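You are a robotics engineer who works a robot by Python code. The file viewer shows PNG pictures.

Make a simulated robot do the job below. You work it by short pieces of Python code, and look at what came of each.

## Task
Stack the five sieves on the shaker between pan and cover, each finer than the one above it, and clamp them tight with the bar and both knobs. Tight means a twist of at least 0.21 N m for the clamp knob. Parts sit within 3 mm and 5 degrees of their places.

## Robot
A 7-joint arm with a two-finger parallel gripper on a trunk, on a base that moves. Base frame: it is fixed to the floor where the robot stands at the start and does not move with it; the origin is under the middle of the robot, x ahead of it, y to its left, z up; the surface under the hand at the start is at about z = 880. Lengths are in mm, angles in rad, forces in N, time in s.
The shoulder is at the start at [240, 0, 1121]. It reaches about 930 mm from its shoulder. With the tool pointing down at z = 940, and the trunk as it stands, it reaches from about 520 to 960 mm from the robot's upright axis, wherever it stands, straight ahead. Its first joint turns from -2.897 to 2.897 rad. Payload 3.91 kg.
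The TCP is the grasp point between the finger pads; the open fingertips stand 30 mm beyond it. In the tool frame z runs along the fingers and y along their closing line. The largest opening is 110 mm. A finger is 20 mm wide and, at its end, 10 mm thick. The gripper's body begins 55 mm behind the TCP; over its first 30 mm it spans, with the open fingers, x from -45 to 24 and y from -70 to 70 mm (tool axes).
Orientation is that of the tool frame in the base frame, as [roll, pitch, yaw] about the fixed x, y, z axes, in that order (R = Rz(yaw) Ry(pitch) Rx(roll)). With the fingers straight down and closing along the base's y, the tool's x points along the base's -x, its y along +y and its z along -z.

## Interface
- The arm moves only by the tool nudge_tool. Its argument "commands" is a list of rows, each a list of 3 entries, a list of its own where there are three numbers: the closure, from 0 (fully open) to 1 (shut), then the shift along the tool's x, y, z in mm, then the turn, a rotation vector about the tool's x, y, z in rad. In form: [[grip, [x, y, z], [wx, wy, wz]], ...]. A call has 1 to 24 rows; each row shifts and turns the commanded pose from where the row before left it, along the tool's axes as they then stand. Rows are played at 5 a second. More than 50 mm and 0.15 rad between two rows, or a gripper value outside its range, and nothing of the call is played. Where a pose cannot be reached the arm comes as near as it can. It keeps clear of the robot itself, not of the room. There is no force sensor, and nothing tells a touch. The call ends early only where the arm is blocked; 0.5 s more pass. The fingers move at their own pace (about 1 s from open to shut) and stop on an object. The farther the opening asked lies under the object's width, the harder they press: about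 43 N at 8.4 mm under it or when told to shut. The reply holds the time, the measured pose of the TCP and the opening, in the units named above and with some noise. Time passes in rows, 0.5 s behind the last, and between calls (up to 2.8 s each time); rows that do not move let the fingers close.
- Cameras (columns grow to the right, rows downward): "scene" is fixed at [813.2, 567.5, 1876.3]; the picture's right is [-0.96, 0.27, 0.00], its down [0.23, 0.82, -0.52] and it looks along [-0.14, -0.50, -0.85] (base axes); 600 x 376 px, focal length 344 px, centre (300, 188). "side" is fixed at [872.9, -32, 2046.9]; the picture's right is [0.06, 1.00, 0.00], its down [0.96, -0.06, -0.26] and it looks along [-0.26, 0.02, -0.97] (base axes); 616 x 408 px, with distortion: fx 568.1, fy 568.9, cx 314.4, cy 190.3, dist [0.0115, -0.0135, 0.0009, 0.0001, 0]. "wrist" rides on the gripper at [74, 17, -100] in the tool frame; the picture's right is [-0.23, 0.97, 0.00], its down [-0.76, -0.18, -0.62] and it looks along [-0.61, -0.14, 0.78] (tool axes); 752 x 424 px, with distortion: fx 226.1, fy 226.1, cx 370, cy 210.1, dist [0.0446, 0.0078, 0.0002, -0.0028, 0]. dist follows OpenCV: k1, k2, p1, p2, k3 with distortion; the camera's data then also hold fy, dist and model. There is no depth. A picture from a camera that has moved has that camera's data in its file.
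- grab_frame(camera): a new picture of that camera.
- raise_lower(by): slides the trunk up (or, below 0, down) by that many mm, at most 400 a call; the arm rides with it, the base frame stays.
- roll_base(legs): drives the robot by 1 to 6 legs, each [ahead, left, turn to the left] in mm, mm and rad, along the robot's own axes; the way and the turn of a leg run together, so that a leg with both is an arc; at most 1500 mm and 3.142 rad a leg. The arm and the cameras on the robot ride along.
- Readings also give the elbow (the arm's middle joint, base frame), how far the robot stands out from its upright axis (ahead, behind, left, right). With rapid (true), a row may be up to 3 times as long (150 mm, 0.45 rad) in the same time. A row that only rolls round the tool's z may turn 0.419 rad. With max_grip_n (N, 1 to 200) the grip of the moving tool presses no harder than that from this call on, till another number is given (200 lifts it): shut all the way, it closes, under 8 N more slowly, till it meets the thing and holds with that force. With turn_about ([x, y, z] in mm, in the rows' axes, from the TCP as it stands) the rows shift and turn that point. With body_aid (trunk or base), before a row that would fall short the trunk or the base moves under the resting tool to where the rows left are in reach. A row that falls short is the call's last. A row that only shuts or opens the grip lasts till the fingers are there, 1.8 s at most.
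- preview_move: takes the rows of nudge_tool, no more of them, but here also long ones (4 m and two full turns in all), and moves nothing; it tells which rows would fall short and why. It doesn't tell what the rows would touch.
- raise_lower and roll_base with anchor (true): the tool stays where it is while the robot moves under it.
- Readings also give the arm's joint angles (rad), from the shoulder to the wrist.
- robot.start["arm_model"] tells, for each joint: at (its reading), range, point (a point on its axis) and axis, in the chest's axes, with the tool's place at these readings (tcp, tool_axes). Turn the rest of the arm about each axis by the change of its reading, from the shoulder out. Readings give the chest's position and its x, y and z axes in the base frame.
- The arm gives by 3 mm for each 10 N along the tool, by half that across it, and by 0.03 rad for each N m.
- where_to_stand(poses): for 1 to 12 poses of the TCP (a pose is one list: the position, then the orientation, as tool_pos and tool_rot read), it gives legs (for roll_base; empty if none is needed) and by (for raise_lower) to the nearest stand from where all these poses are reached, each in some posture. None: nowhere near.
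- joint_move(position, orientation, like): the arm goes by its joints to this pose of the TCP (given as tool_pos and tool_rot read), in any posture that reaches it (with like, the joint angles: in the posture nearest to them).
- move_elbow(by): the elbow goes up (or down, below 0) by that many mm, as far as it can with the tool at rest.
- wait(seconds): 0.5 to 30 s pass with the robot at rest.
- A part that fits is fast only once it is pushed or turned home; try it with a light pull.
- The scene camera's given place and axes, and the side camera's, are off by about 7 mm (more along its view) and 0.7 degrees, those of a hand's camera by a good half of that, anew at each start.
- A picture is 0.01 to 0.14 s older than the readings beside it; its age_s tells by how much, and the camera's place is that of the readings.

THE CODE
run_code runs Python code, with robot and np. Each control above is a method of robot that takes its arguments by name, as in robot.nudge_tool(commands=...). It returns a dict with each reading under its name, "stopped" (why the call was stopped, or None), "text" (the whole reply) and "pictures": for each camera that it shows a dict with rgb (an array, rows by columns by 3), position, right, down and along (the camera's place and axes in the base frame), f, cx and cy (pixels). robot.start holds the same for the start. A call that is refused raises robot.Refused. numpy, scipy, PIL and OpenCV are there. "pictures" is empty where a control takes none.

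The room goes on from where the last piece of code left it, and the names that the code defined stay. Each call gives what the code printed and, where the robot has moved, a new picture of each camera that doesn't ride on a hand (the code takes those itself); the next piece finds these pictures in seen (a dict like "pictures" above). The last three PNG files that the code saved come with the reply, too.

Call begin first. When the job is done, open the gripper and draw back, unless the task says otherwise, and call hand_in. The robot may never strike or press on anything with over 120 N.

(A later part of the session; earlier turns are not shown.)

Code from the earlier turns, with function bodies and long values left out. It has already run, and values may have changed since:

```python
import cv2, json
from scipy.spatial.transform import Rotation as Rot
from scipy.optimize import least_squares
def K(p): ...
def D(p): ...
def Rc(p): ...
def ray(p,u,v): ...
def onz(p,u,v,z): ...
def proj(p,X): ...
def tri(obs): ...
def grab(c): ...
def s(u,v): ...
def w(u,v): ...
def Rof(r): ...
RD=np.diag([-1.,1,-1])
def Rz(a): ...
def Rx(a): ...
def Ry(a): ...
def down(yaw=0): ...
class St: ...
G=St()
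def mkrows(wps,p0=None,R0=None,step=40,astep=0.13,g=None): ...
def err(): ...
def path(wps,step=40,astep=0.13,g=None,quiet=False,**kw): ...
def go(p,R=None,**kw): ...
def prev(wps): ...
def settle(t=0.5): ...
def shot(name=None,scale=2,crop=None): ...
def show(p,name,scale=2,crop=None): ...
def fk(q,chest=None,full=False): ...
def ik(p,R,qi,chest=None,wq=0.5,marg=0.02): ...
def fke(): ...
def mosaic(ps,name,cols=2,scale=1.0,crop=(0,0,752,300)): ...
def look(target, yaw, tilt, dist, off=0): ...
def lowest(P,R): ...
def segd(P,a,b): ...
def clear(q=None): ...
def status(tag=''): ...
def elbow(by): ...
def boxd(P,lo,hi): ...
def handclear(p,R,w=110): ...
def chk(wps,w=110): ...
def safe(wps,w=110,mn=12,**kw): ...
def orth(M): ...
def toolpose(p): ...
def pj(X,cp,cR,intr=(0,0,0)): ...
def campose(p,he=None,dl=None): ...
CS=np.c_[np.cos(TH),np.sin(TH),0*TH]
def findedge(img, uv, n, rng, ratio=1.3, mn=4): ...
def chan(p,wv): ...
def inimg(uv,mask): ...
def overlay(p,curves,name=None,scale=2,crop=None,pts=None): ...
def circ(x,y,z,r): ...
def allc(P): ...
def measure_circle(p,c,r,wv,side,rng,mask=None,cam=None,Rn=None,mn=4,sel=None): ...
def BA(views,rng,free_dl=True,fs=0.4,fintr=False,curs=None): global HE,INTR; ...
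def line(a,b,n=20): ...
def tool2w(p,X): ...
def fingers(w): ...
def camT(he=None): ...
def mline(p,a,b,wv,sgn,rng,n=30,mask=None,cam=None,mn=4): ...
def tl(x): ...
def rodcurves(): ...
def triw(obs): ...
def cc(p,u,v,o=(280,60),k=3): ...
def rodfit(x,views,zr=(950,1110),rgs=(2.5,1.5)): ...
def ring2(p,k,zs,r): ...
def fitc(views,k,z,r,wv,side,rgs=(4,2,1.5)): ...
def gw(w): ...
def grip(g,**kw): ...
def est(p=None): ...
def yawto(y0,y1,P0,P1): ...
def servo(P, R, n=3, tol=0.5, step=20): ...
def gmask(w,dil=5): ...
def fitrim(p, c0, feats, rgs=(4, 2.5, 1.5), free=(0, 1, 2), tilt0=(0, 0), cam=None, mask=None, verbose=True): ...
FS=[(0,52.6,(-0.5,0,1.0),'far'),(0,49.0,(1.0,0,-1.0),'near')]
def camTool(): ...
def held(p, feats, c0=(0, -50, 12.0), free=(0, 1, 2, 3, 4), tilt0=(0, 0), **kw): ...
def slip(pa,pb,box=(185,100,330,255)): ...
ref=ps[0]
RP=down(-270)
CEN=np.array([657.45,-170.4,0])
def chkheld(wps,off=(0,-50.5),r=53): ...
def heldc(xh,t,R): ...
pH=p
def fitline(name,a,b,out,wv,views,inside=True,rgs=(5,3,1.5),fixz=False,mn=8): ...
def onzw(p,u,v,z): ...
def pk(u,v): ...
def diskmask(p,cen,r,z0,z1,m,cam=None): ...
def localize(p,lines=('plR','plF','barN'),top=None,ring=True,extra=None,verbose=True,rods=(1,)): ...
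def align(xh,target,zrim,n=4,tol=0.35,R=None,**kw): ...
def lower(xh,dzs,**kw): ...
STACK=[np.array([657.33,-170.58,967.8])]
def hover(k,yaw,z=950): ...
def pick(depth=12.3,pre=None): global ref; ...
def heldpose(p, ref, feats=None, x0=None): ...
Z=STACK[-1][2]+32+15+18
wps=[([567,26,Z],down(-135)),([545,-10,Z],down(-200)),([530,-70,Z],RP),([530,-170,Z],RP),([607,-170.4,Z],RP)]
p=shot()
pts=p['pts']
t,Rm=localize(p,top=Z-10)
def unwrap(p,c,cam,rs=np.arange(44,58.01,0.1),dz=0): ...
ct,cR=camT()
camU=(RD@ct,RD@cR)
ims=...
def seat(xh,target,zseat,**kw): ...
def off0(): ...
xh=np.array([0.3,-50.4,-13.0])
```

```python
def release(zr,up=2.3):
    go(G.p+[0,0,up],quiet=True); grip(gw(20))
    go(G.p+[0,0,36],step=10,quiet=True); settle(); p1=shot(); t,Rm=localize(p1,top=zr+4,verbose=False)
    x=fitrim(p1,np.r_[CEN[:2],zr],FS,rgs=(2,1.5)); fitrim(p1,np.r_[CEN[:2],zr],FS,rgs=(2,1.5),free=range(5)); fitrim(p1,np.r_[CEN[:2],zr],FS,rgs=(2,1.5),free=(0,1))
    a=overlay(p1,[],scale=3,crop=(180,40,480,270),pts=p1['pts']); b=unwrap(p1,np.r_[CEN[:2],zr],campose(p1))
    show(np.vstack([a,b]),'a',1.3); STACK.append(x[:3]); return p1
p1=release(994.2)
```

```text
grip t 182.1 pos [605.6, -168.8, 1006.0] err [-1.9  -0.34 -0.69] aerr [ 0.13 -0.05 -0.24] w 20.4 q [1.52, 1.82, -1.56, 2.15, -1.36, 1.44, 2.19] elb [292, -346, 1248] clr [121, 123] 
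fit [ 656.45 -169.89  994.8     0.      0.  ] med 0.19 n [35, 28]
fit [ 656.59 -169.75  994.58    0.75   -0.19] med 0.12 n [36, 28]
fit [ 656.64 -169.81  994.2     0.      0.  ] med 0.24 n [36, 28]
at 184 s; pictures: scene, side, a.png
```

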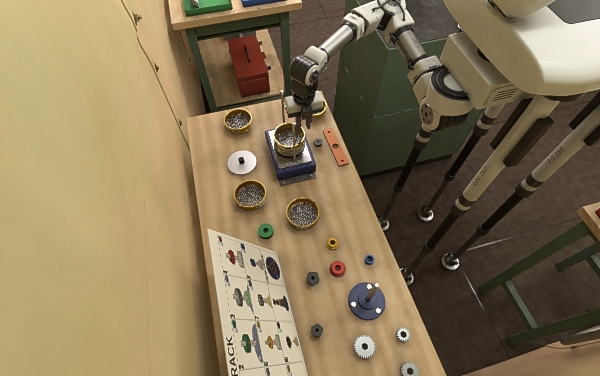

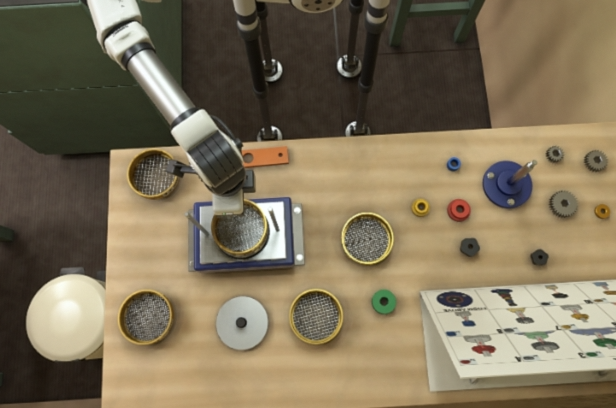

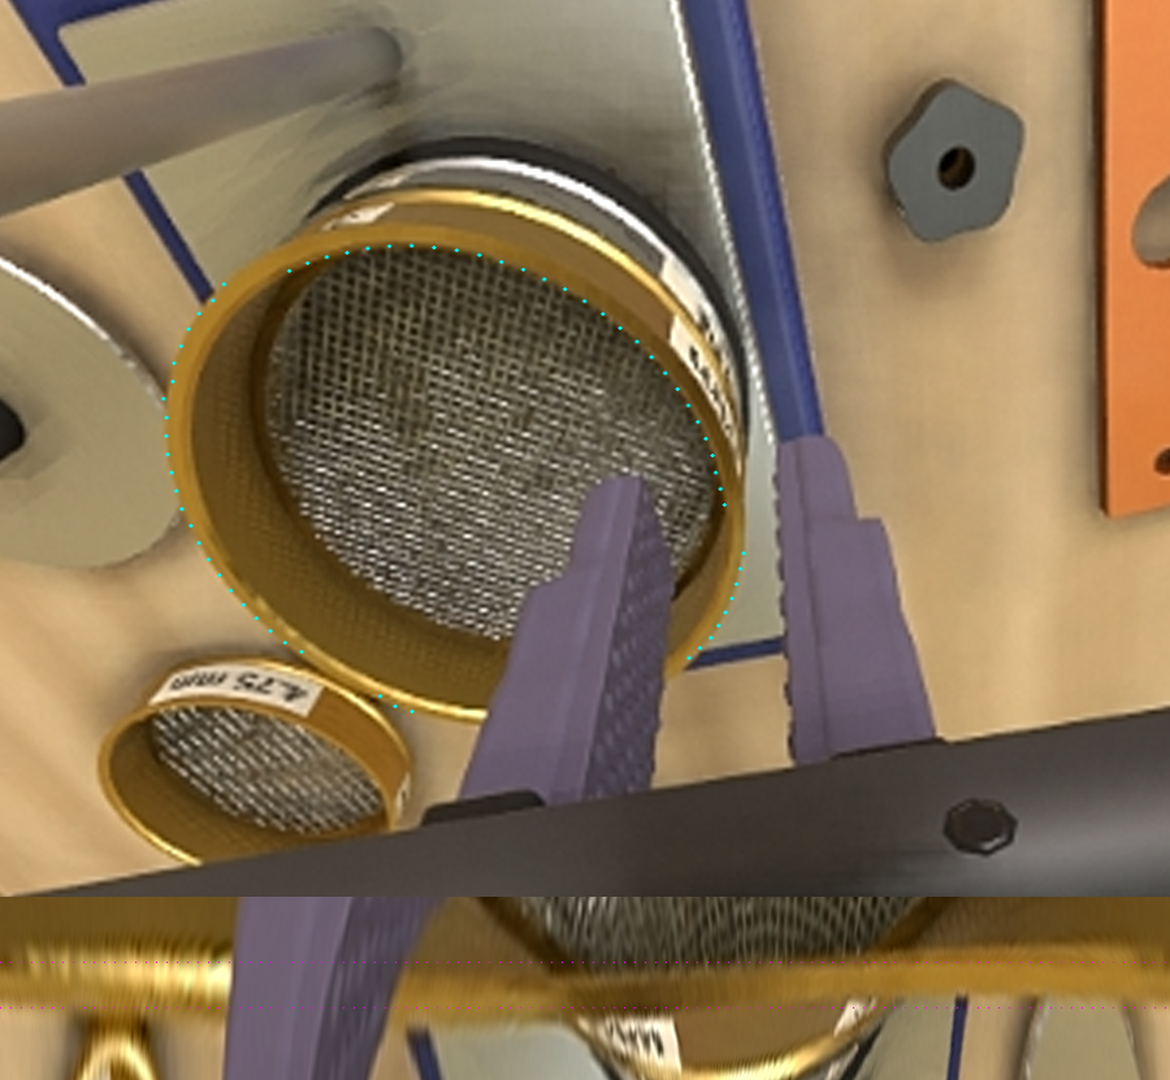

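```python
z=G.p[2]+10
wps=[([607,-170,z],RP),([530,-170,z],RP),([540,-369,z],RP),([759,-369,1000],RP)]
print(chk(wps,20)); safe(wps,w=20)
p,x,t=hover('E',-270)
xh=pick()
```

```text
(np.float64(17.4), 'body')
 t 187.1 pos [759.7, -371.6, 999.9] err [ 0.7 -2.6 -0.1] aerr [ 0.46  0.26 -0.18] w 20.4 q [1.2, 1.7, -1.64, 1.15, -1.42, 1.57, 1.52] elb [404, -318, 1204] clr [265, 140] 
 t 188.1 pos [758.6, -370.9, 950.5] err [-0.26 -1.58  0.5 ] aerr [ 0.52  0.09 -0.24] w 20.4 q [1.2, 1.63, -1.68, 1.17, -1.46, 1.5, 1.54] elb [402, -324, 1180] clr [257, 121] 
  servo e [ 0.49  1.51 -0.86] a [-0.44 -0.1   0.23]
  servo e [-0.05  1.3   1.63] a [ 0.13 -0.2   0.18]
fit [ 808.6  -368.94  909.6     0.      0.  ] med 0.12 n [42, 28]
tcp [ 758.44 -368.27  950.53] part in tool [  0.78 -50.03  41.09]
 t 191.7 pos [757.5, -367.2, 921.6] err [-1.06  2.84  0.48] aerr [-0.23 -0.15  0.33] w 20.4 q [1.21, 1.6, -1.71, 1.2, -1.5, 1.45, 1.55] elb [397, -324, 1167] clr [252, 114] 
fit [ -1.37 -52.31 -12.54   0.     0.  ] med 0.17 n [39, 24]
fit [ -0.1  -50.02 -12.67   0.     0.  ] med 0.14 n [39, 27]
grip t 194.0 pos [759.5, -369.2, 921.9] err [-1.08  2.22  1.03] aerr [-0.23 -0.15  0.33] w 3.1 q [1.2, 1.6, -1.71, 1.18, -1.5, 1.45, 1.54] elb [406, -322, 1165] clr [252, 114] 
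fit [  0.34 -49.42 -11.99   0.     0.  ] med 0.1 n [30, 20]
fit [  0.35 -49.41 -11.98   0.     0.  ] med 0.13 n [30, 20]
   w 3.1
fit [  0.32 -49.29 -11.88   0.     0.  ] med 0.11 n [30, 20]
   w 3.1
fit [  0.27 -49.21 -11.81   0.     0.  ] med 0.15 n [30, 20]
   w 3.1
fit [ -0.04 -50.14 -12.88  -0.17  -0.29] med 0.11 n [39, 27]
fit [  0.74 -51.12 -14.36  -0.96  -0.79] med 0.09 n [30, 19]
at 197 s; pictures: scene, side, a.png
```

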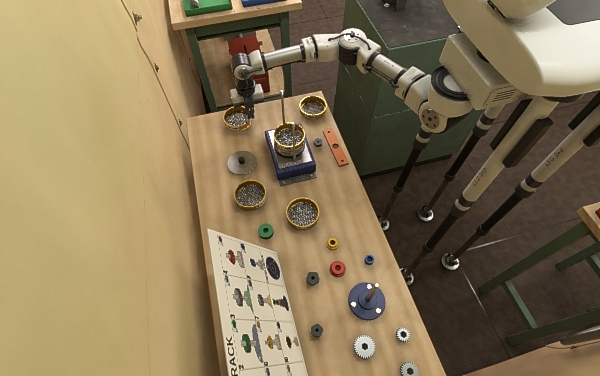

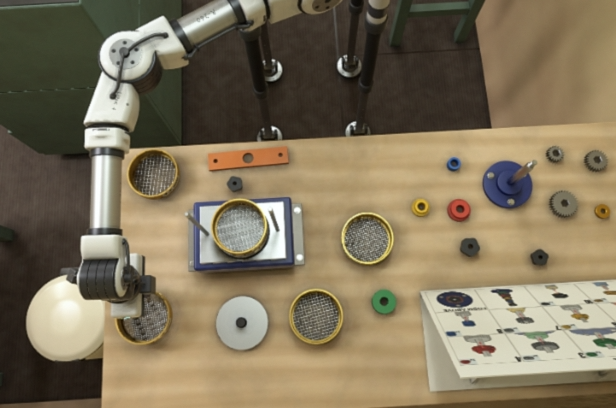

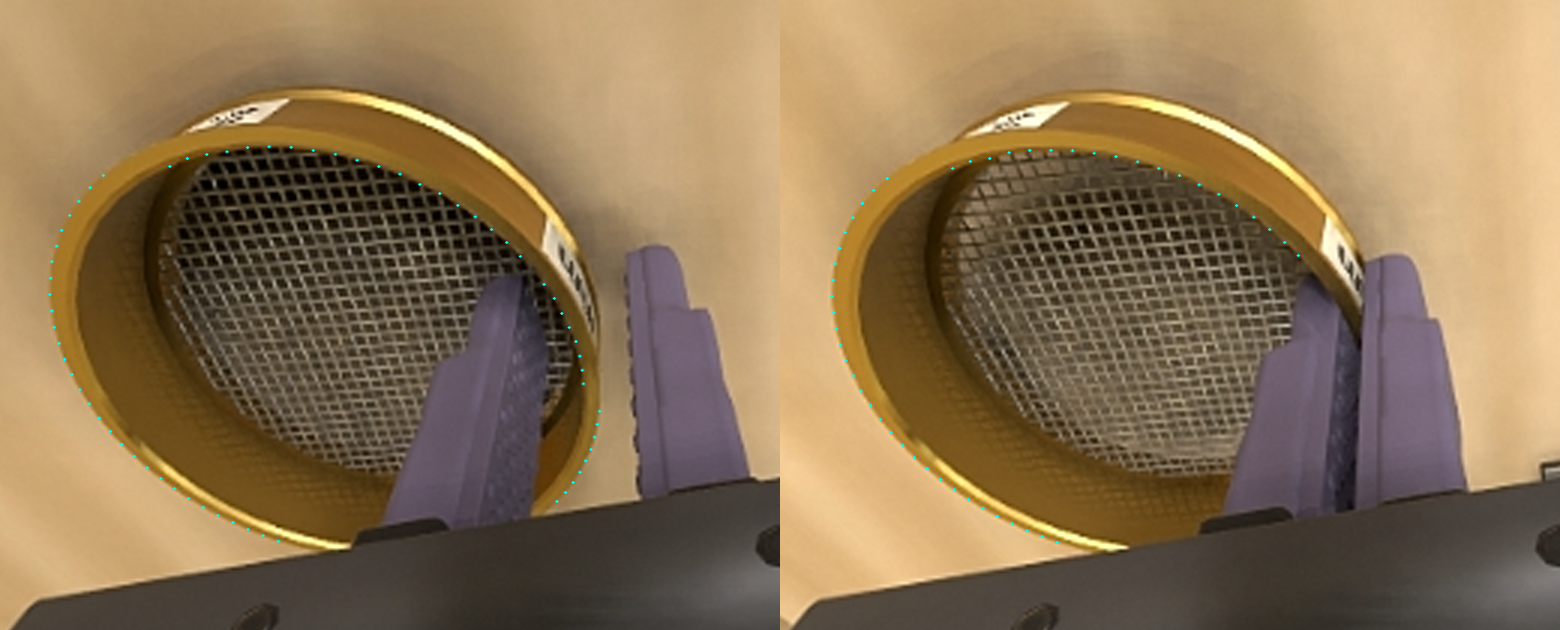

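```python
def carry(wps):
    print(chk(wps,4),chkheld(wps)); assert chkheld(wps)>10
    safe(wps,w=4,step=18,astep=0.1); settle(); assert G.r['gripper_width']>2
def inhand(z=12.8):
    p=shot(); h=held(p,FS,c0=(0,-50.3,z),free=(0,1),rgs=(2,1.5)); held(p,FS,c0=(0,-50.3,z),free=(0,1,2),rgs=(2,1.5)); pts=p['pts']
    t,Rm=localize(p,top=toolpose(p)[0][2]-10); print(t)
    a=overlay(p,[],scale=2,crop=(130,0,580,280),pts=np.vstack([pts,p['pts']])); show(np.vstack([a,unwrap(p,h,camU)]),'a',1.4)
    return h[:3]
go(G.p+[0,0,20],step=8,quiet=True)
Z=STACK[-1][2]+32+13+18
carry([([750,-369,1000],RP),([540,-369,Z],RP),([530,-170,Z],RP),([607,-170.4,Z],RP)])
xh=inhand(12.7)
```

```text
(np.float64(18.8), 'body') 12.9
 t 205.7 pos [607.0, -168.5, 1058.7] err [0.  1.9 0.9] aerr [-0.23 -0.09  0.33] w 3.1 q [1.53, 1.88, -1.46, 2.12, -1.25, 1.51, 2.15] elb [287, -340, 1276] clr [164, 165] 
fit [  0.36 -49.96 -12.7    0.     0.  ] med 0.2 n [19, 20]
fit [  0.34 -49.62 -12.24   0.     0.  ] med 0.21 n [18, 20]
  loc dl [-0.24 -0.13  0.35  0.13  0.08  0.05] [('plR', 40, -0.32), ('plF', 4, -0.03), ('barN', 37, 0.07), ('ring', 25, -0.05), ('rod', 26, 0.01), ('rod', 25, -0.25)]
[ 604.93 -169.59 1058.28]
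at 206 s; pictures: scene, side, a.png
```

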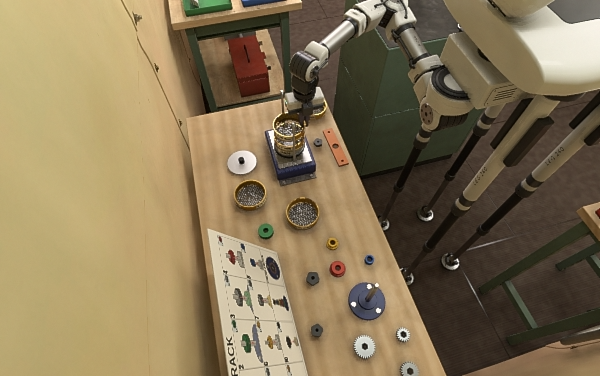

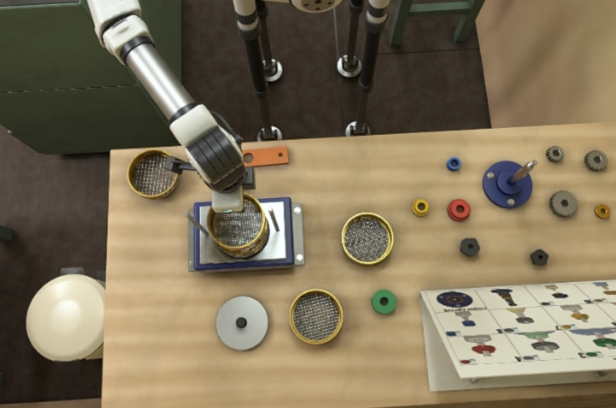

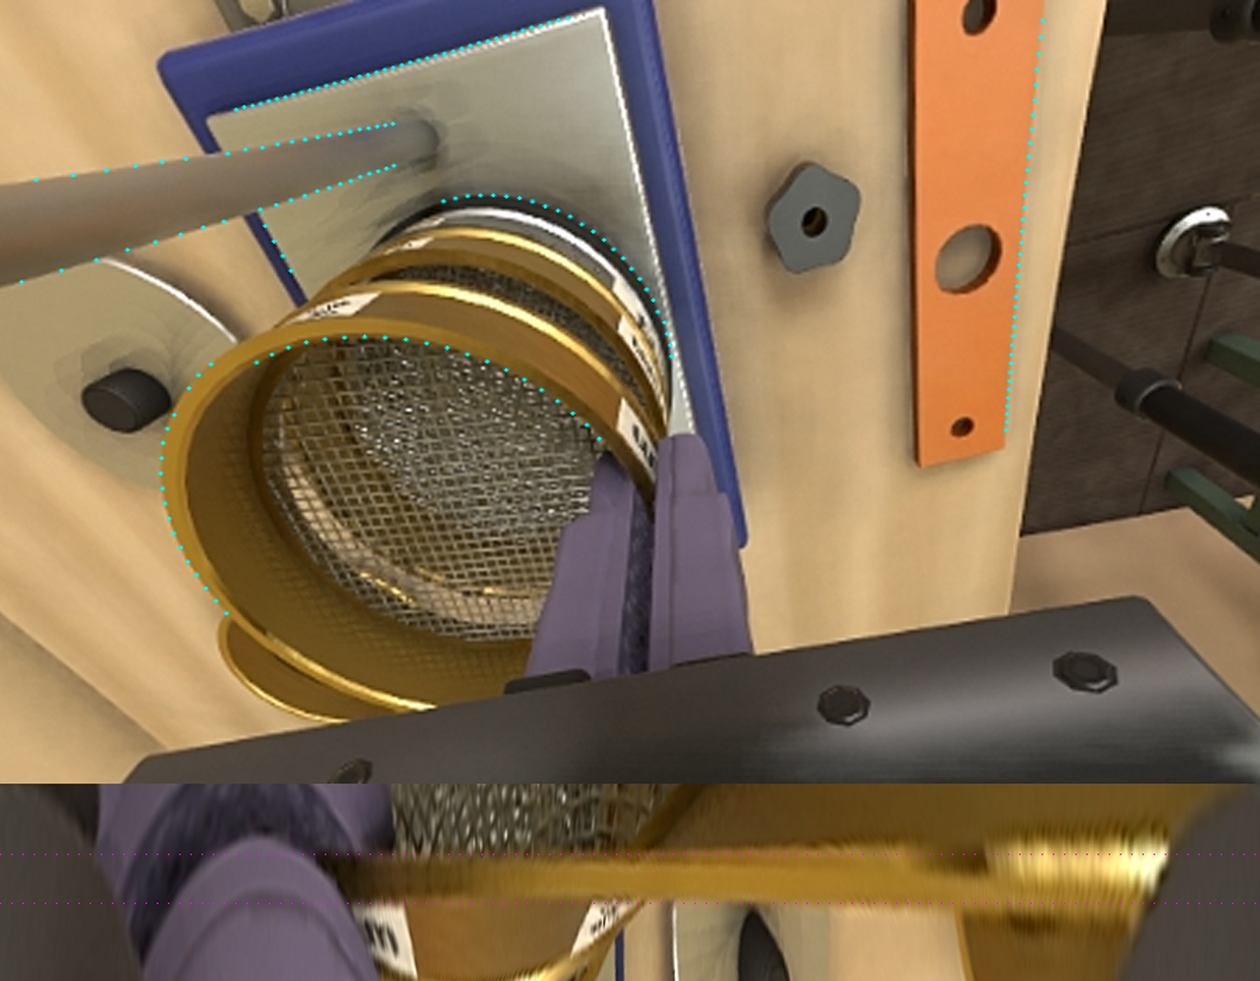

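```python
def seat(xh,target,zseat,**kw):
    p,c=align(xh,target,zseat+9.5,n=4,tol=0.45,**kw); out=[]; stall=0
    for i in range(9):
        dz=float(np.clip(c[2]-zseat-0.5,1.0,3.0))
        e=np.r_[target[:2]-c[:2],0]; e=e*0.8 if (np.linalg.norm(e)>0.3 and c[2]>zseat+0.9) else 0*e
        z0=c[2]; go(G.p+e+[0,0,-dz],quiet=True,step=2); settle(); p=shot(); t,Rm=localize(p,top=toolpose(p)[0][2]-10,verbose=False,**kw); c=heldc(xh,t,Rm); out.append(p)
        print('  cmd z',G.p[2].round(1),'tcp',t,'part',c,'tilt',np.degrees(Rot.from_matrix(Rm@RP.T).as_rotvec()),'w',G.r['gripper_width'])
        stall=stall+dz-(z0-c[2]) if z0-c[2]<0.6*dz else 0
        if (c[2]<zseat+1 and stall>0.6) or stall>3: break
    mosaic([out[0],out[-1]],'b',cols=2,crop=(170,50,430,270),scale=3)
    return c
STACK[-1]=np.array([656.6,-169.8,994.3])
tgt=(CEN+STACK[-1])/2
c=seat(xh,tgt,STACK[-1][2]+26.2)
if c[2]<STACK[-1][2]+27.5: p1=release(STACK[-1][2]+26.2,up=0.0)
```

```text
part at [ 654.88 -168.91 1045.59] e [  2.15  -1.19 -15.59] tilt [ 0.08  0.09 -0.36] w 3.1
  part at [ 656.42 -169.8  1030.51] e [ 0.6  -0.3  -0.51] tilt [ 0.07  0.08 -0.37] w 3.1
  part at [ 656.17 -170.85 1029.76] e [0.86 0.75 0.24] tilt [ 0.12  0.07 -0.36] w 3.1
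  part at [ 657.29 -170.18 1029.57] e [-0.26  0.08  0.43] tilt [ 0.08  0.13 -0.35] w 3.1
  cmd z 1040.5 tcp [ 607.43 -170.87 1038.94] part [ 657.4  -170.21 1026.28] tilt [-0.08 -0.05  0.36] w 3.1
  cmd z 1037.5 tcp [ 607.89 -169.87 1034.86] part [ 657.86 -169.22 1022.22] tilt [-0.09 -0.07  0.35] w 3.1
  cmd z 1036.3 tcp [ 607.58 -170.87 1034.39] part [ 657.55 -170.24 1021.74] tilt [-0.09 -0.06  0.33] w 3.1
  cmd z 1035.3 tcp [ 606.63 -170.68 1033.5 ] part [ 656.59 -170.06 1020.83] tilt [-0.05 -0.03  0.31] w 3.1
  cmd z 1034.3 tcp [ 606.64 -170.67 1033.46] part [ 656.61 -170.05 1020.84] tilt [-0.05 -0.1   0.31] w 3.1
grip t 216.8 pos [607.9, -170.2, 1031.6] err [-0.96  1.36 -2.71] aerr [-0.23 -0.15  0.33] w 20.1 q [1.53, 1.84, -1.5, 2.13, -1.31, 1.48, 2.17] elb [291, -348, 1259] clr [141, 142] 
fit [ 656.49 -169.9  1020.95    0.      0.  ] med 0.17 n [36, 28]
fit [ 656.76 -169.7  1020.72    1.4    -0.46] med 0.1 n [37, 28]
fit [ 656.66 -169.87 1020.5     0.      0.  ] med 0.22 n [32, 28]
at 218 s; pictures: scene, side, b.png, a.png
```

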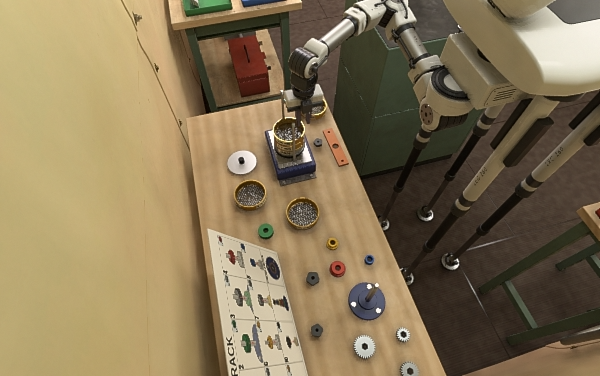

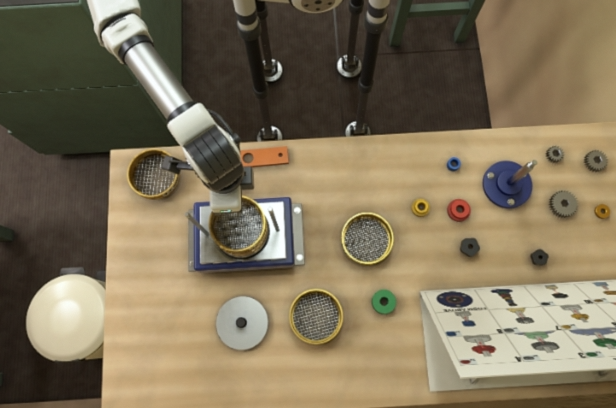

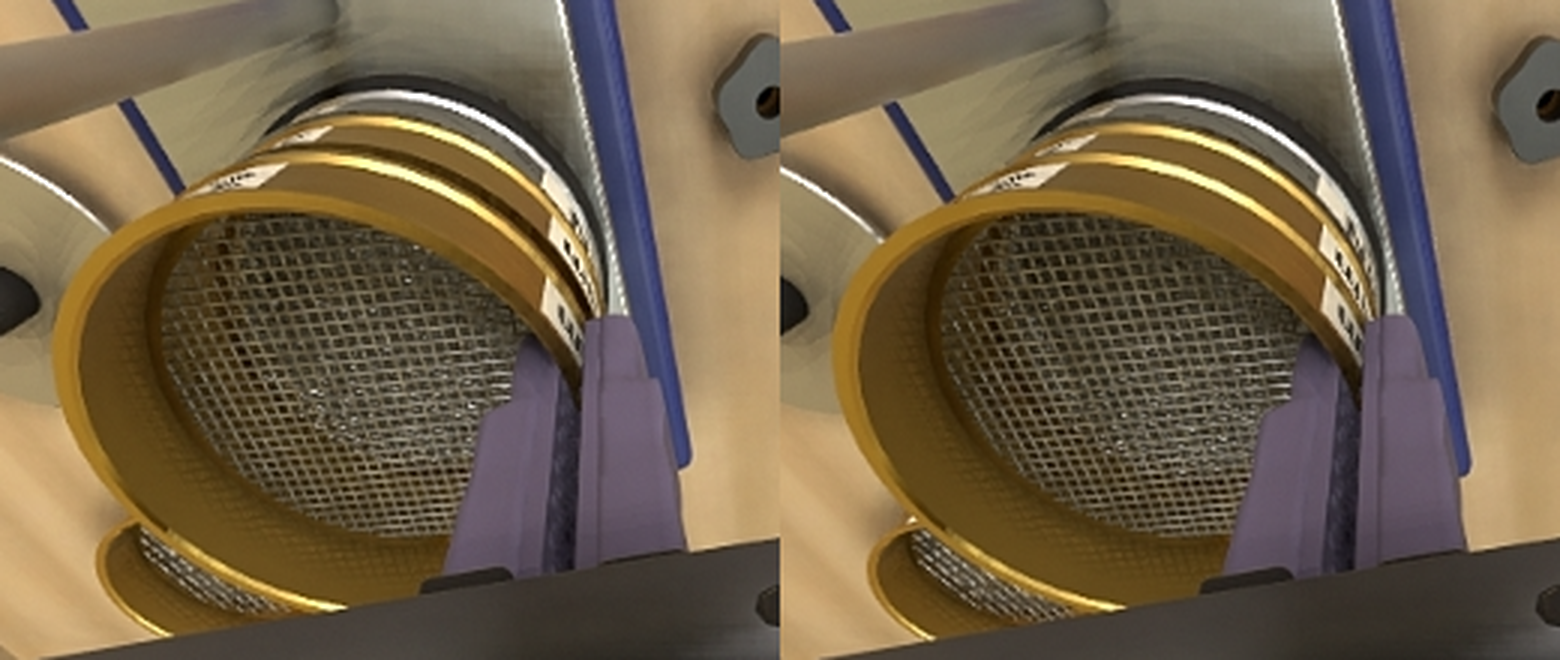

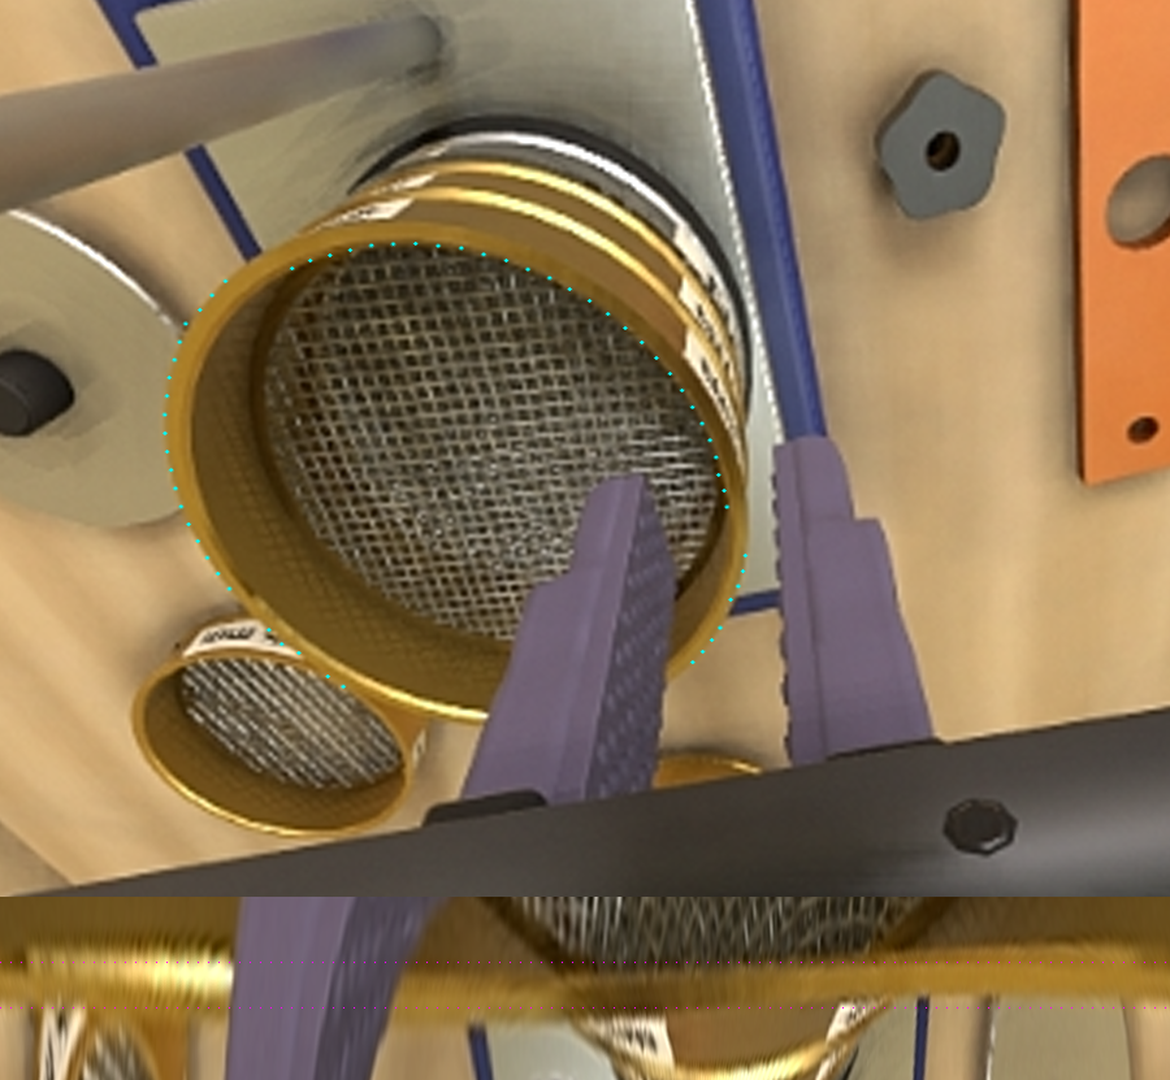

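```python
STACK[-1]=np.array([656.6,-169.9,1020.7])
z=G.p[2]+10
wps=[([607,-170,z],RP),([530,-170,z],RP),([545,20,z],down(-255)),([630.5,66.7,1000],down(-255))]
print(chk(wps,20)); safe(wps,w=20)
p,x,t=hover('C',-255)
assert min(clear())>85
xh=pick()
```

```text
(np.float64(19.9), 'body')
 t 221.3 pos [629.4, 68.5, 997.6] err [-1.1  1.8 -2.4] aerr [-0.01  0.03 -0.  ] w 20.1 q [0.92, 1.81, -1.59, 2.18, -1.38, 1.42, 2.55] elb [481, -260, 1248] clr [135, 190] 
 t 222.4 pos [627.9, 68.0, 947.4] err [-2.57  1.26 -2.6 ] aerr [ 0.05 -0.2   0.11] w 20.1 q [0.9, 1.76, -1.7, 2.19, -1.49, 1.35, 2.57] elb [486, -259, 1226] clr [110, 171] 
  servo e [ 2.44 -1.46  2.6 ] a [-0.03  0.22 -0.05]
  servo e [1.23 0.4  0.  ] a [-0.02  0.18  0.01]
fit [679.13  79.97 908.78   0.     0.  ] med 0.16 n [41, 28]
tcp [631.66  67.36 950.05] part in tool [ -0.03 -49.46  40.86]
 t 226.0 pos [630.6, 66.1, 923.8] err [ 0.99 -0.25  1.96] aerr [-0.24  0.45 -0.  ] w 20.1 q [0.89, 1.73, -1.75, 2.16, -1.53, 1.34, 2.56] elb [490, -257, 1211] clr [97, 160] 
fit [  1.52 -49.21 -12.29   0.     0.  ] med 0.23 n [38, 28]
fit [ -0.54 -49.7  -12.19   0.     0.  ] med 0.24 n [39, 27]
grip t 228.3 pos [631.6, 67.9, 922.8] err [3.44 0.37 0.95] aerr [-0.21  0.34 -0.  ] w 3.8 q [0.89, 1.73, -1.75, 2.17, -1.53, 1.34, 2.57] elb [493, -253, 1209] clr [98, 160] 
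fit [  0.53 -49.42 -12.69   0.     0.  ] med 0.15 n [30, 19]
fit [  0.61 -49.64 -13.2    0.     0.  ] med 0.14 n [31, 19]
   w 3.4
fit [  0.62 -49.67 -13.27   0.     0.  ] med 0.14 n [30, 20]
   w 3.4
fit [  0.5  -49.45 -13.11   0.     0.  ] med 0.15 n [30, 20]
   w 3.4
fit [ -0.11 -50.33 -13.51  -0.96  -0.23] med 0.12 n [39, 27]
fit [  1.02 -51.37 -15.8   -1.13  -0.76] med 0.09 n [31, 19]
at 231 s; pictures: scene, side, a.png
```

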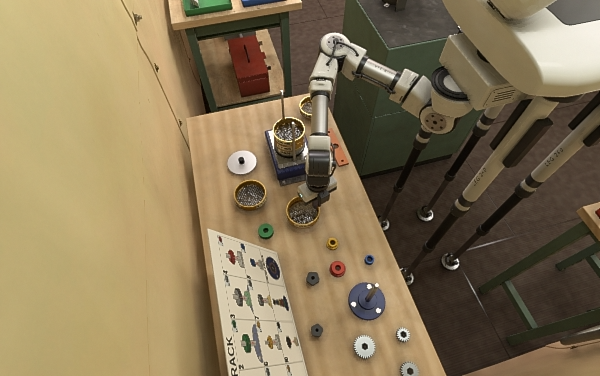

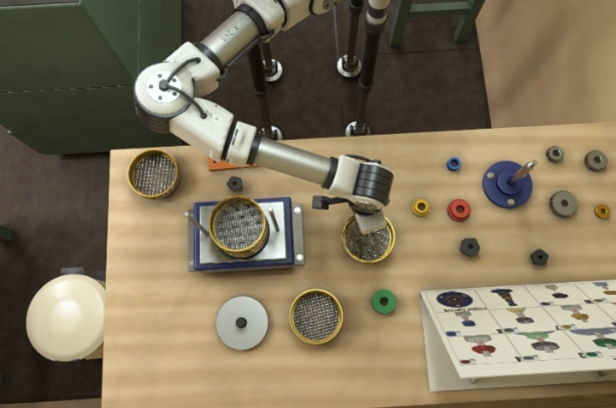

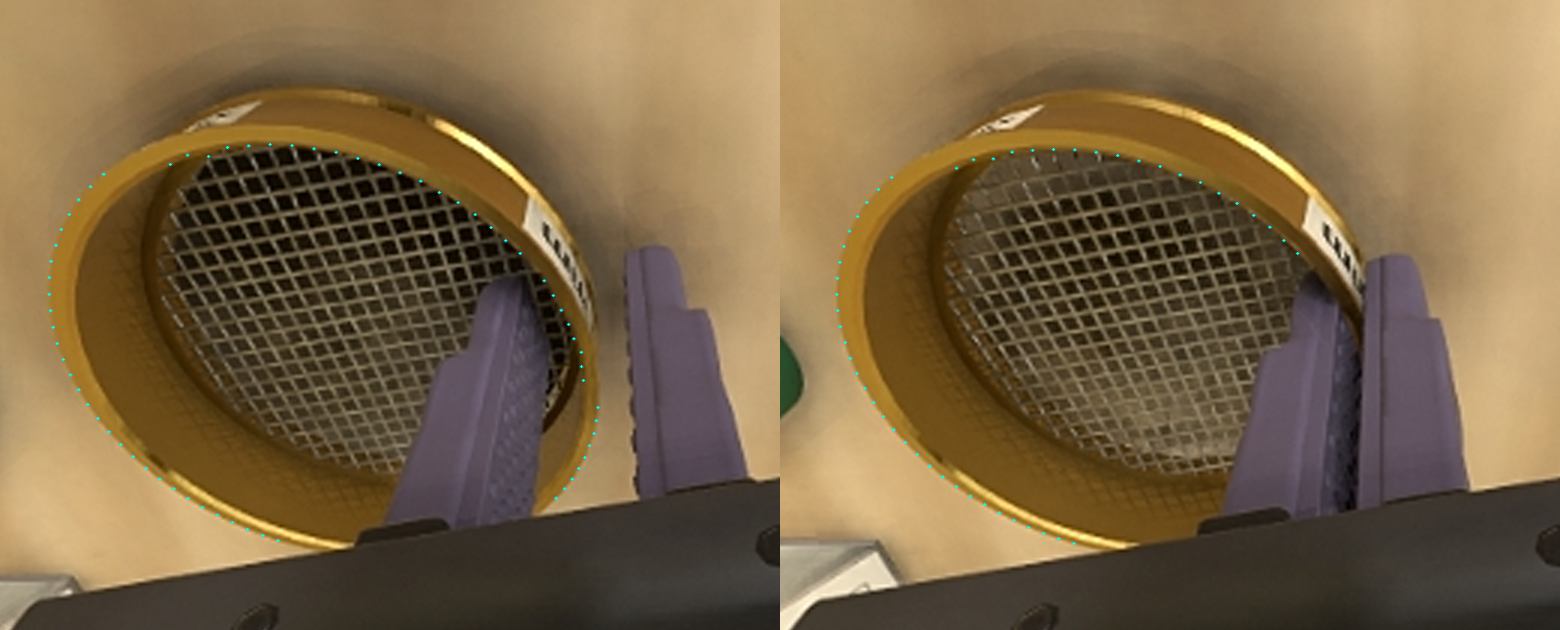

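```python
go(G.p+[0,0,20],step=8,quiet=True)
Z=STACK[-1][2]+32+14+18
carry([([625,66,1010],down(-255)),([545,20,Z],down(-255)),([530,-70,Z],RP),([530,-170,Z],RP),([607,-170.4,Z],RP)])
xh=inhand(13.7)
```

```text
(np.float64(23.1), 'body') 12.9
 t 238.3 pos [612.3, -168.2, 1086.3] err [5.3 2.2 1.6] aerr [-0.12  0.26  0.33] w 3.4 q [1.5, 1.79, -1.34, 2.07, -1.26, 1.66, 2.18] elb [300, -346, 1253] clr [185, 186] 
fit [  0.52 -49.95 -13.7    0.     0.  ] med 0.21 n [29, 20]
fit [  0.51 -49.72 -13.43   0.     0.  ] med 0.21 n [29, 20]
  loc dl [ 0.38 -1.21 -0.38  0.09  0.02  0.04] [('plR', 40, -0.3), ('plF', 4, -0.02), ('barN', 37, 0.01), ('ring', 24, 0.04), ('rod', 26, 0.0), ('rod', 24, -0.24)]
[ 610.84 -169.75 1086.5 ]
at 239 s; pictures: scene, side, a.png
```

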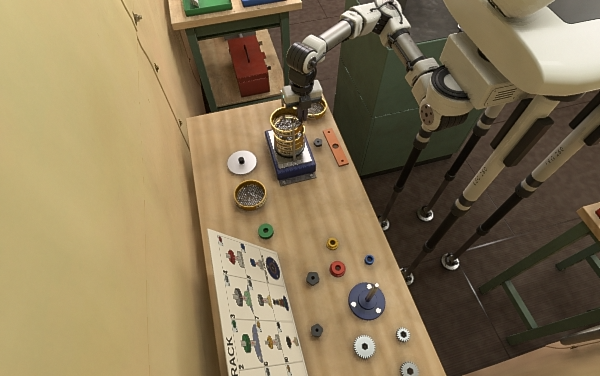

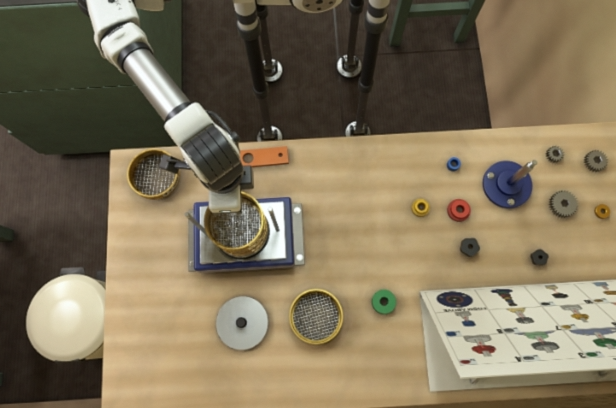

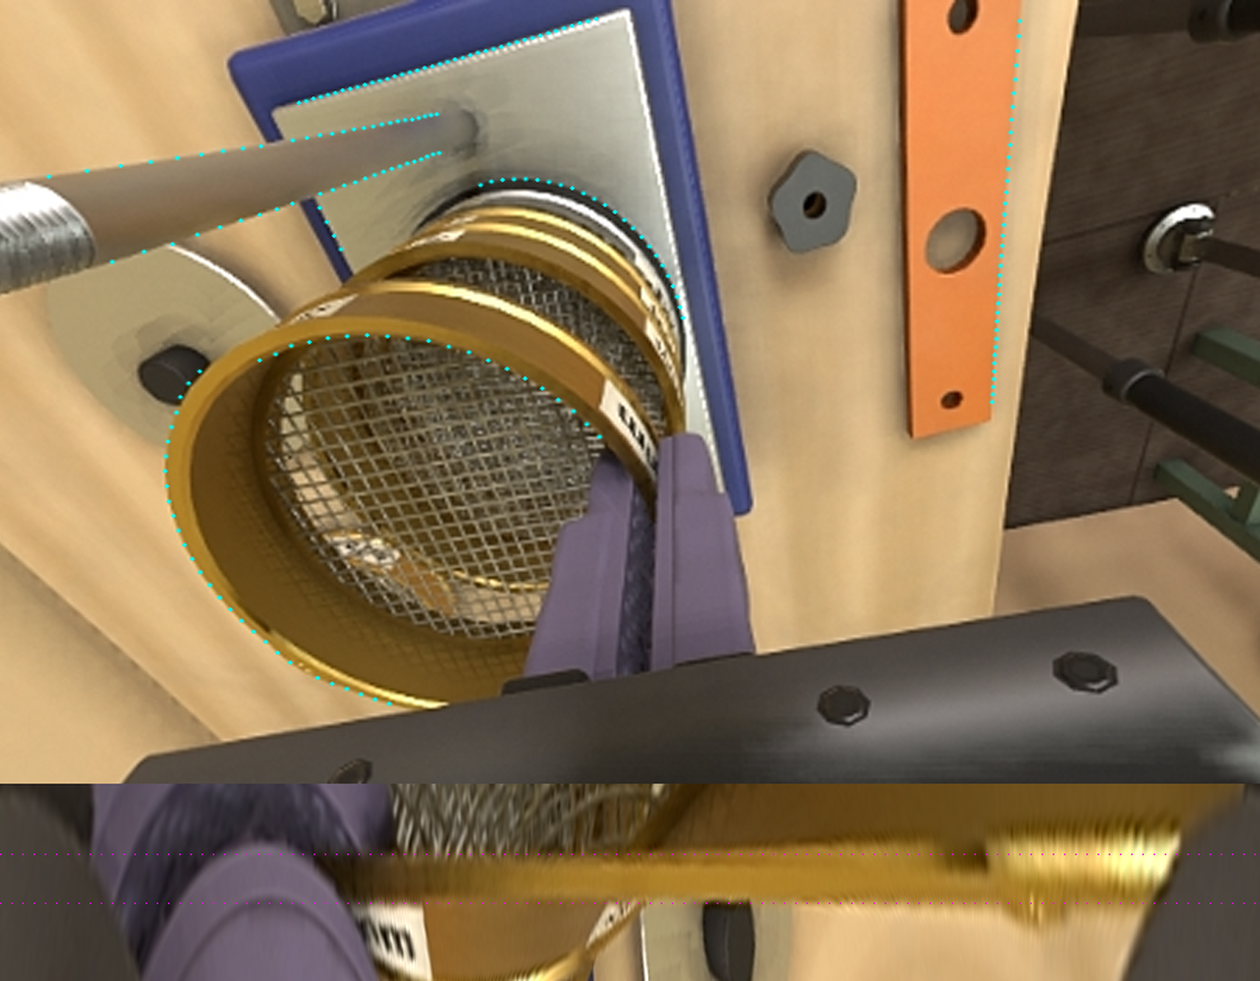

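```python
tgt=CEN*0.7+STACK[-1]*0.3
c=seat(xh,tgt,STACK[-1][2]+26.2)
if c[2]<STACK[-1][2]+27.5: p1=release(STACK[-1][2]+26.2,up=0.0)
```

```text
part at [ 660.69 -168.95 1072.56] e [ -3.49  -1.3  -16.16] tilt [ 0.03 -0.27 -0.34] w 3.4
  part at [ 657.03 -171.34 1056.65] e [ 0.17  1.09 -0.25] tilt [ 0.05 -0.28 -0.36] w 3.4
  part at [ 657.35 -170.4  1056.2 ] e [-0.15  0.15  0.2 ] tilt [ 0.05 -0.29 -0.36] w 3.4
  cmd z 1066.9 tcp [ 606.39 -171.08 1067.5 ] part [ 656.27 -170.21 1053.57] tilt [-0.04  0.27  0.41] w 3.4
  cmd z 1063.9 tcp [ 607.42 -171.21 1065.03] part [ 657.31 -170.44 1051.12] tilt [-0.08  0.23  0.31] w 3.4
  cmd z 1060.9 tcp [ 607.53 -171.49 1061.34] part [ 657.4  -170.67 1047.36] tilt [-0.04  0.32  0.35] w 3.4
  cmd z 1059.9 tcp [ 607.47 -171.48 1061.09] part [ 657.36 -170.67 1047.2 ] tilt [-0.06  0.22  0.35] w 3.4
grip t 247.3 pos [608.9, -171.2, 1061.2] err [ 4.16 -0.59  1.27] aerr [-0.23  0.15  0.33] w 19.8 q [1.51, 1.76, -1.38, 2.1, -1.32, 1.64, 2.18] elb [299, -350, 1232] clr [165, 166] 
fit [ 657.18 -170.46 1046.82    0.      0.  ] med 0.21 n [38, 28]
fit [ 657.51 -170.3  1046.5     1.46   -0.47] med 0.14 n [41, 28]
fit [ 657.15 -170.48 1046.9     0.      0.  ] med 0.21 n [38, 28]
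at 249 s; pictures: scene, side, b.png, a.png
```

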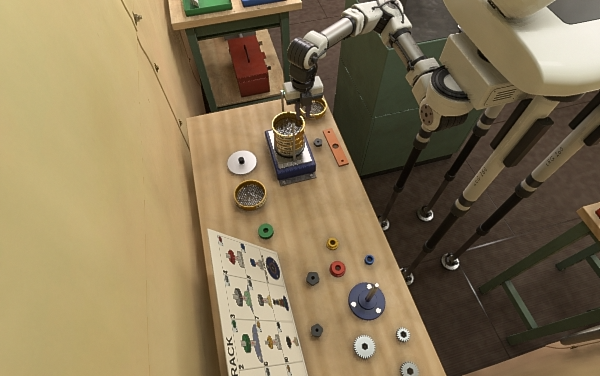

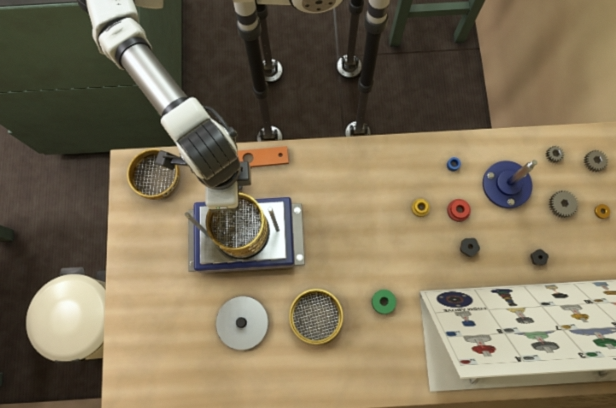

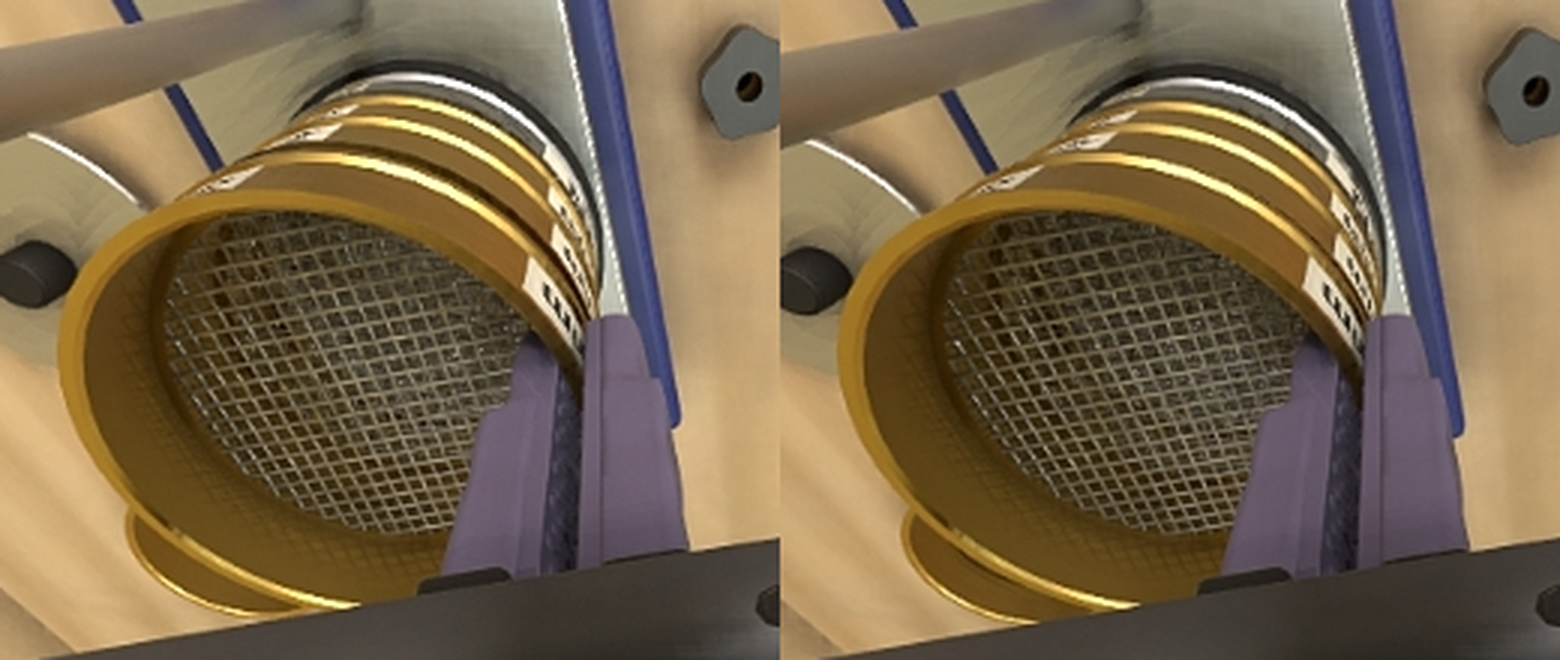

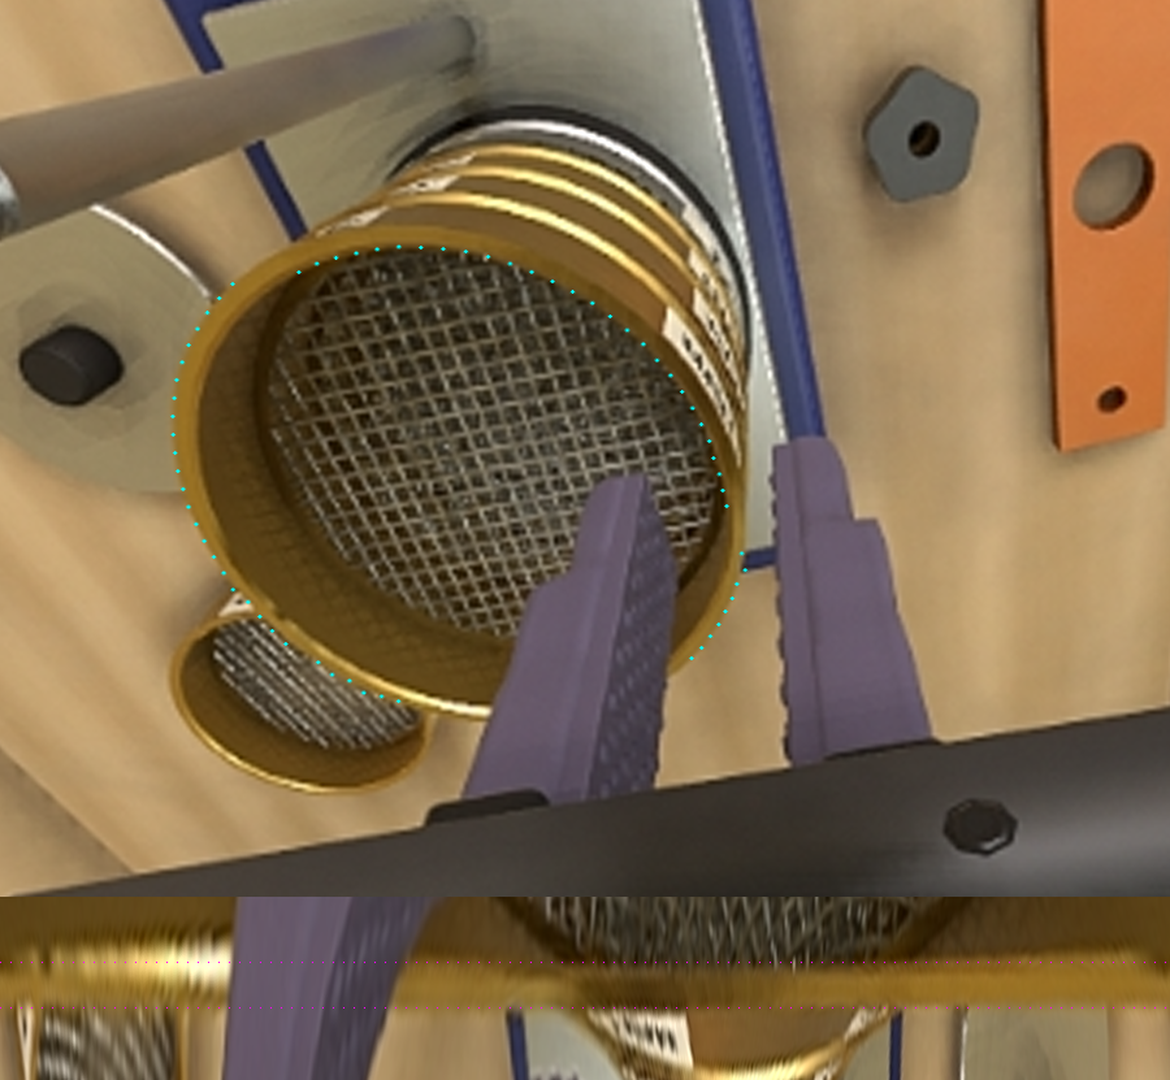

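```python
STACK[-1]=np.array([657.15,-170.45,1046.9])
def ikz(p,R,ez,qi):
    def f(q):
        a,B,pts=fk(q,full=True); return np.r_[a-p,300*Rot.from_matrix(B@R.T).as_rotvec(),pts[3][2]-ez]
    s_=least_squares(f,qi); return s_.x
qi=np.array([0.83,1.87,-1.69,1.68,-1.28,1.43,-2.2])
for nm,P,yaw in [('D0',[828,16.5,921],0),('D-45',[863,2,921],-45),('D-270',[778,-34,921],-30),('cov',[831,-182,918],-30),('k2',[740,430,912],-30)]:
    for ez in(1160,1200,1240,1280,1320):
        q=ikz(np.array(P,float),down(yaw),ez,qi); print(nm,ez,q,fk(q,full=True)[2][3],clear(q))
```

```text
D0 1160 [ 0.69  1.58 -1.67  1.43 -1.55  1.47 -2.4 ] [ 540.34 -200.18 1160.  ] [22, 106]
D0 1200 [ 0.66  1.7  -1.82  1.43 -1.4   1.35 -2.41] [ 542.54 -193.01 1200.  ] [44, 122]
D0 1240 [ 0.62  1.83 -1.98  1.43 -1.24  1.22 -2.44] [ 544.52 -177.15 1240.  ] [66, 147]
D0 1280 [ 0.54  1.96 -2.18  1.43 -1.03  1.08 -2.52] [ 546.19 -150.02 1280.  ] [90, 179]
D0 1320 [ 0.39  2.1  -2.47  1.43 -0.73  0.93 -2.66] [ 547.36 -103.77 1320.  ] [117, 219]
D-45 1160 [ 0.62  1.58 -1.68  1.25 -1.53  1.47 -1.73] [ 552.57 -180.54 1160.  ] [27, 109]
D-45 1200 [ 0.6   1.71 -1.86  1.25 -1.35  1.34 -1.74] [ 554.82 -172.33 1200.  ] [49, 126]
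D-45 1240 [ 0.54  1.84 -2.07  1.25 -1.14  1.21 -1.79] [ 557.05 -153.7  1240.  ] [73, 154]
D-45 1280 [ 0.44  1.97 -2.34  1.25 -0.86  1.07 -1.89] [ 559.25 -119.92 1280.  ] [100, 191]
D-45 1320 [ 0.17  2.12 -2.84  1.25 -0.33  0.91 -2.16] [ 561.37  -45.23 1320.  ] [137, 245]
D-270 1160 [ 0.89  1.58 -1.67  1.65 -1.57  1.48 -1.86] [ 494.4  -255.94 1160.  ] [26, 91]
D-270 1200 [ 0.87  1.7  -1.78  1.65 -1.46  1.35 -1.86] [ 497.4  -249.95 1200.  ] [35, 101]
D-270 1240 [ 0.83  1.82 -1.91  1.65 -1.33  1.22 -1.89] [ 500.89 -236.63 1240.  ] [47, 118]
D-270 1280 [ 0.77  1.95 -2.06  1.65 -1.18  1.09 -1.93] [ 504.94 -214.47 1280.  ] [60, 140]
D-270 1320 [ 0.67  2.09 -2.25  1.65 -0.98  0.95 -2.02] [ 509.8  -179.88 1320.  ] [75, 166]
cov 1160 [ 0.93  1.58 -1.69  1.28 -1.53  1.46 -2.28] [ 481.6  -268.03 1160.  ] [121, 23]
cov 1200 [ 0.91  1.71 -1.86  1.28 -1.35  1.33 -2.3 ] [ 486.44 -260.75 1200.  ] [122, 41]
cov 1240 [ 0.85  1.84 -2.07  1.28 -1.14  1.2  -2.34] [ 494.31 -243.67 1240.  ] [121, 62]
cov 1280 [ 0.75  1.97 -2.33  1.28 -0.88  1.06 -2.44] [ 506.53 -212.49 1280.  ] [120, 86]
cov 1320 [ 0.5   2.12 -2.8   1.28 -0.38  0.9  -2.7 ] [ 529.79 -145.63 1320.  ] [114, 118]
k2 1160 [-0.2   1.58 -1.73  1.03 -1.48  1.44 -1.39] [ 585.78  105.65 1160.  ] [221, 355]
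k2 1200 [-0.24  1.72 -1.98  1.03 -1.23  1.3  -1.42] [ 580.18  116.3  1200.  ] [242, 372]
k2 1240 [-0.33  1.86 -2.28  1.03 -0.91  1.16 -1.51] [ 564.69  138.49 1240.  ] [281, 407]
k2 1280 [-0.55  2.   -2.82  1.03 -0.34  1.01 -1.74] [ 524.35  189.65 1280.  ] [355, 476]
k2 1320 [-0.71  2.09 -3.14  1.15  0.    0.91 -1.91] [ 490.6   216.1  1307.86] [401, 519]
at 249 s; pictures: none, as the robot has not moved
```

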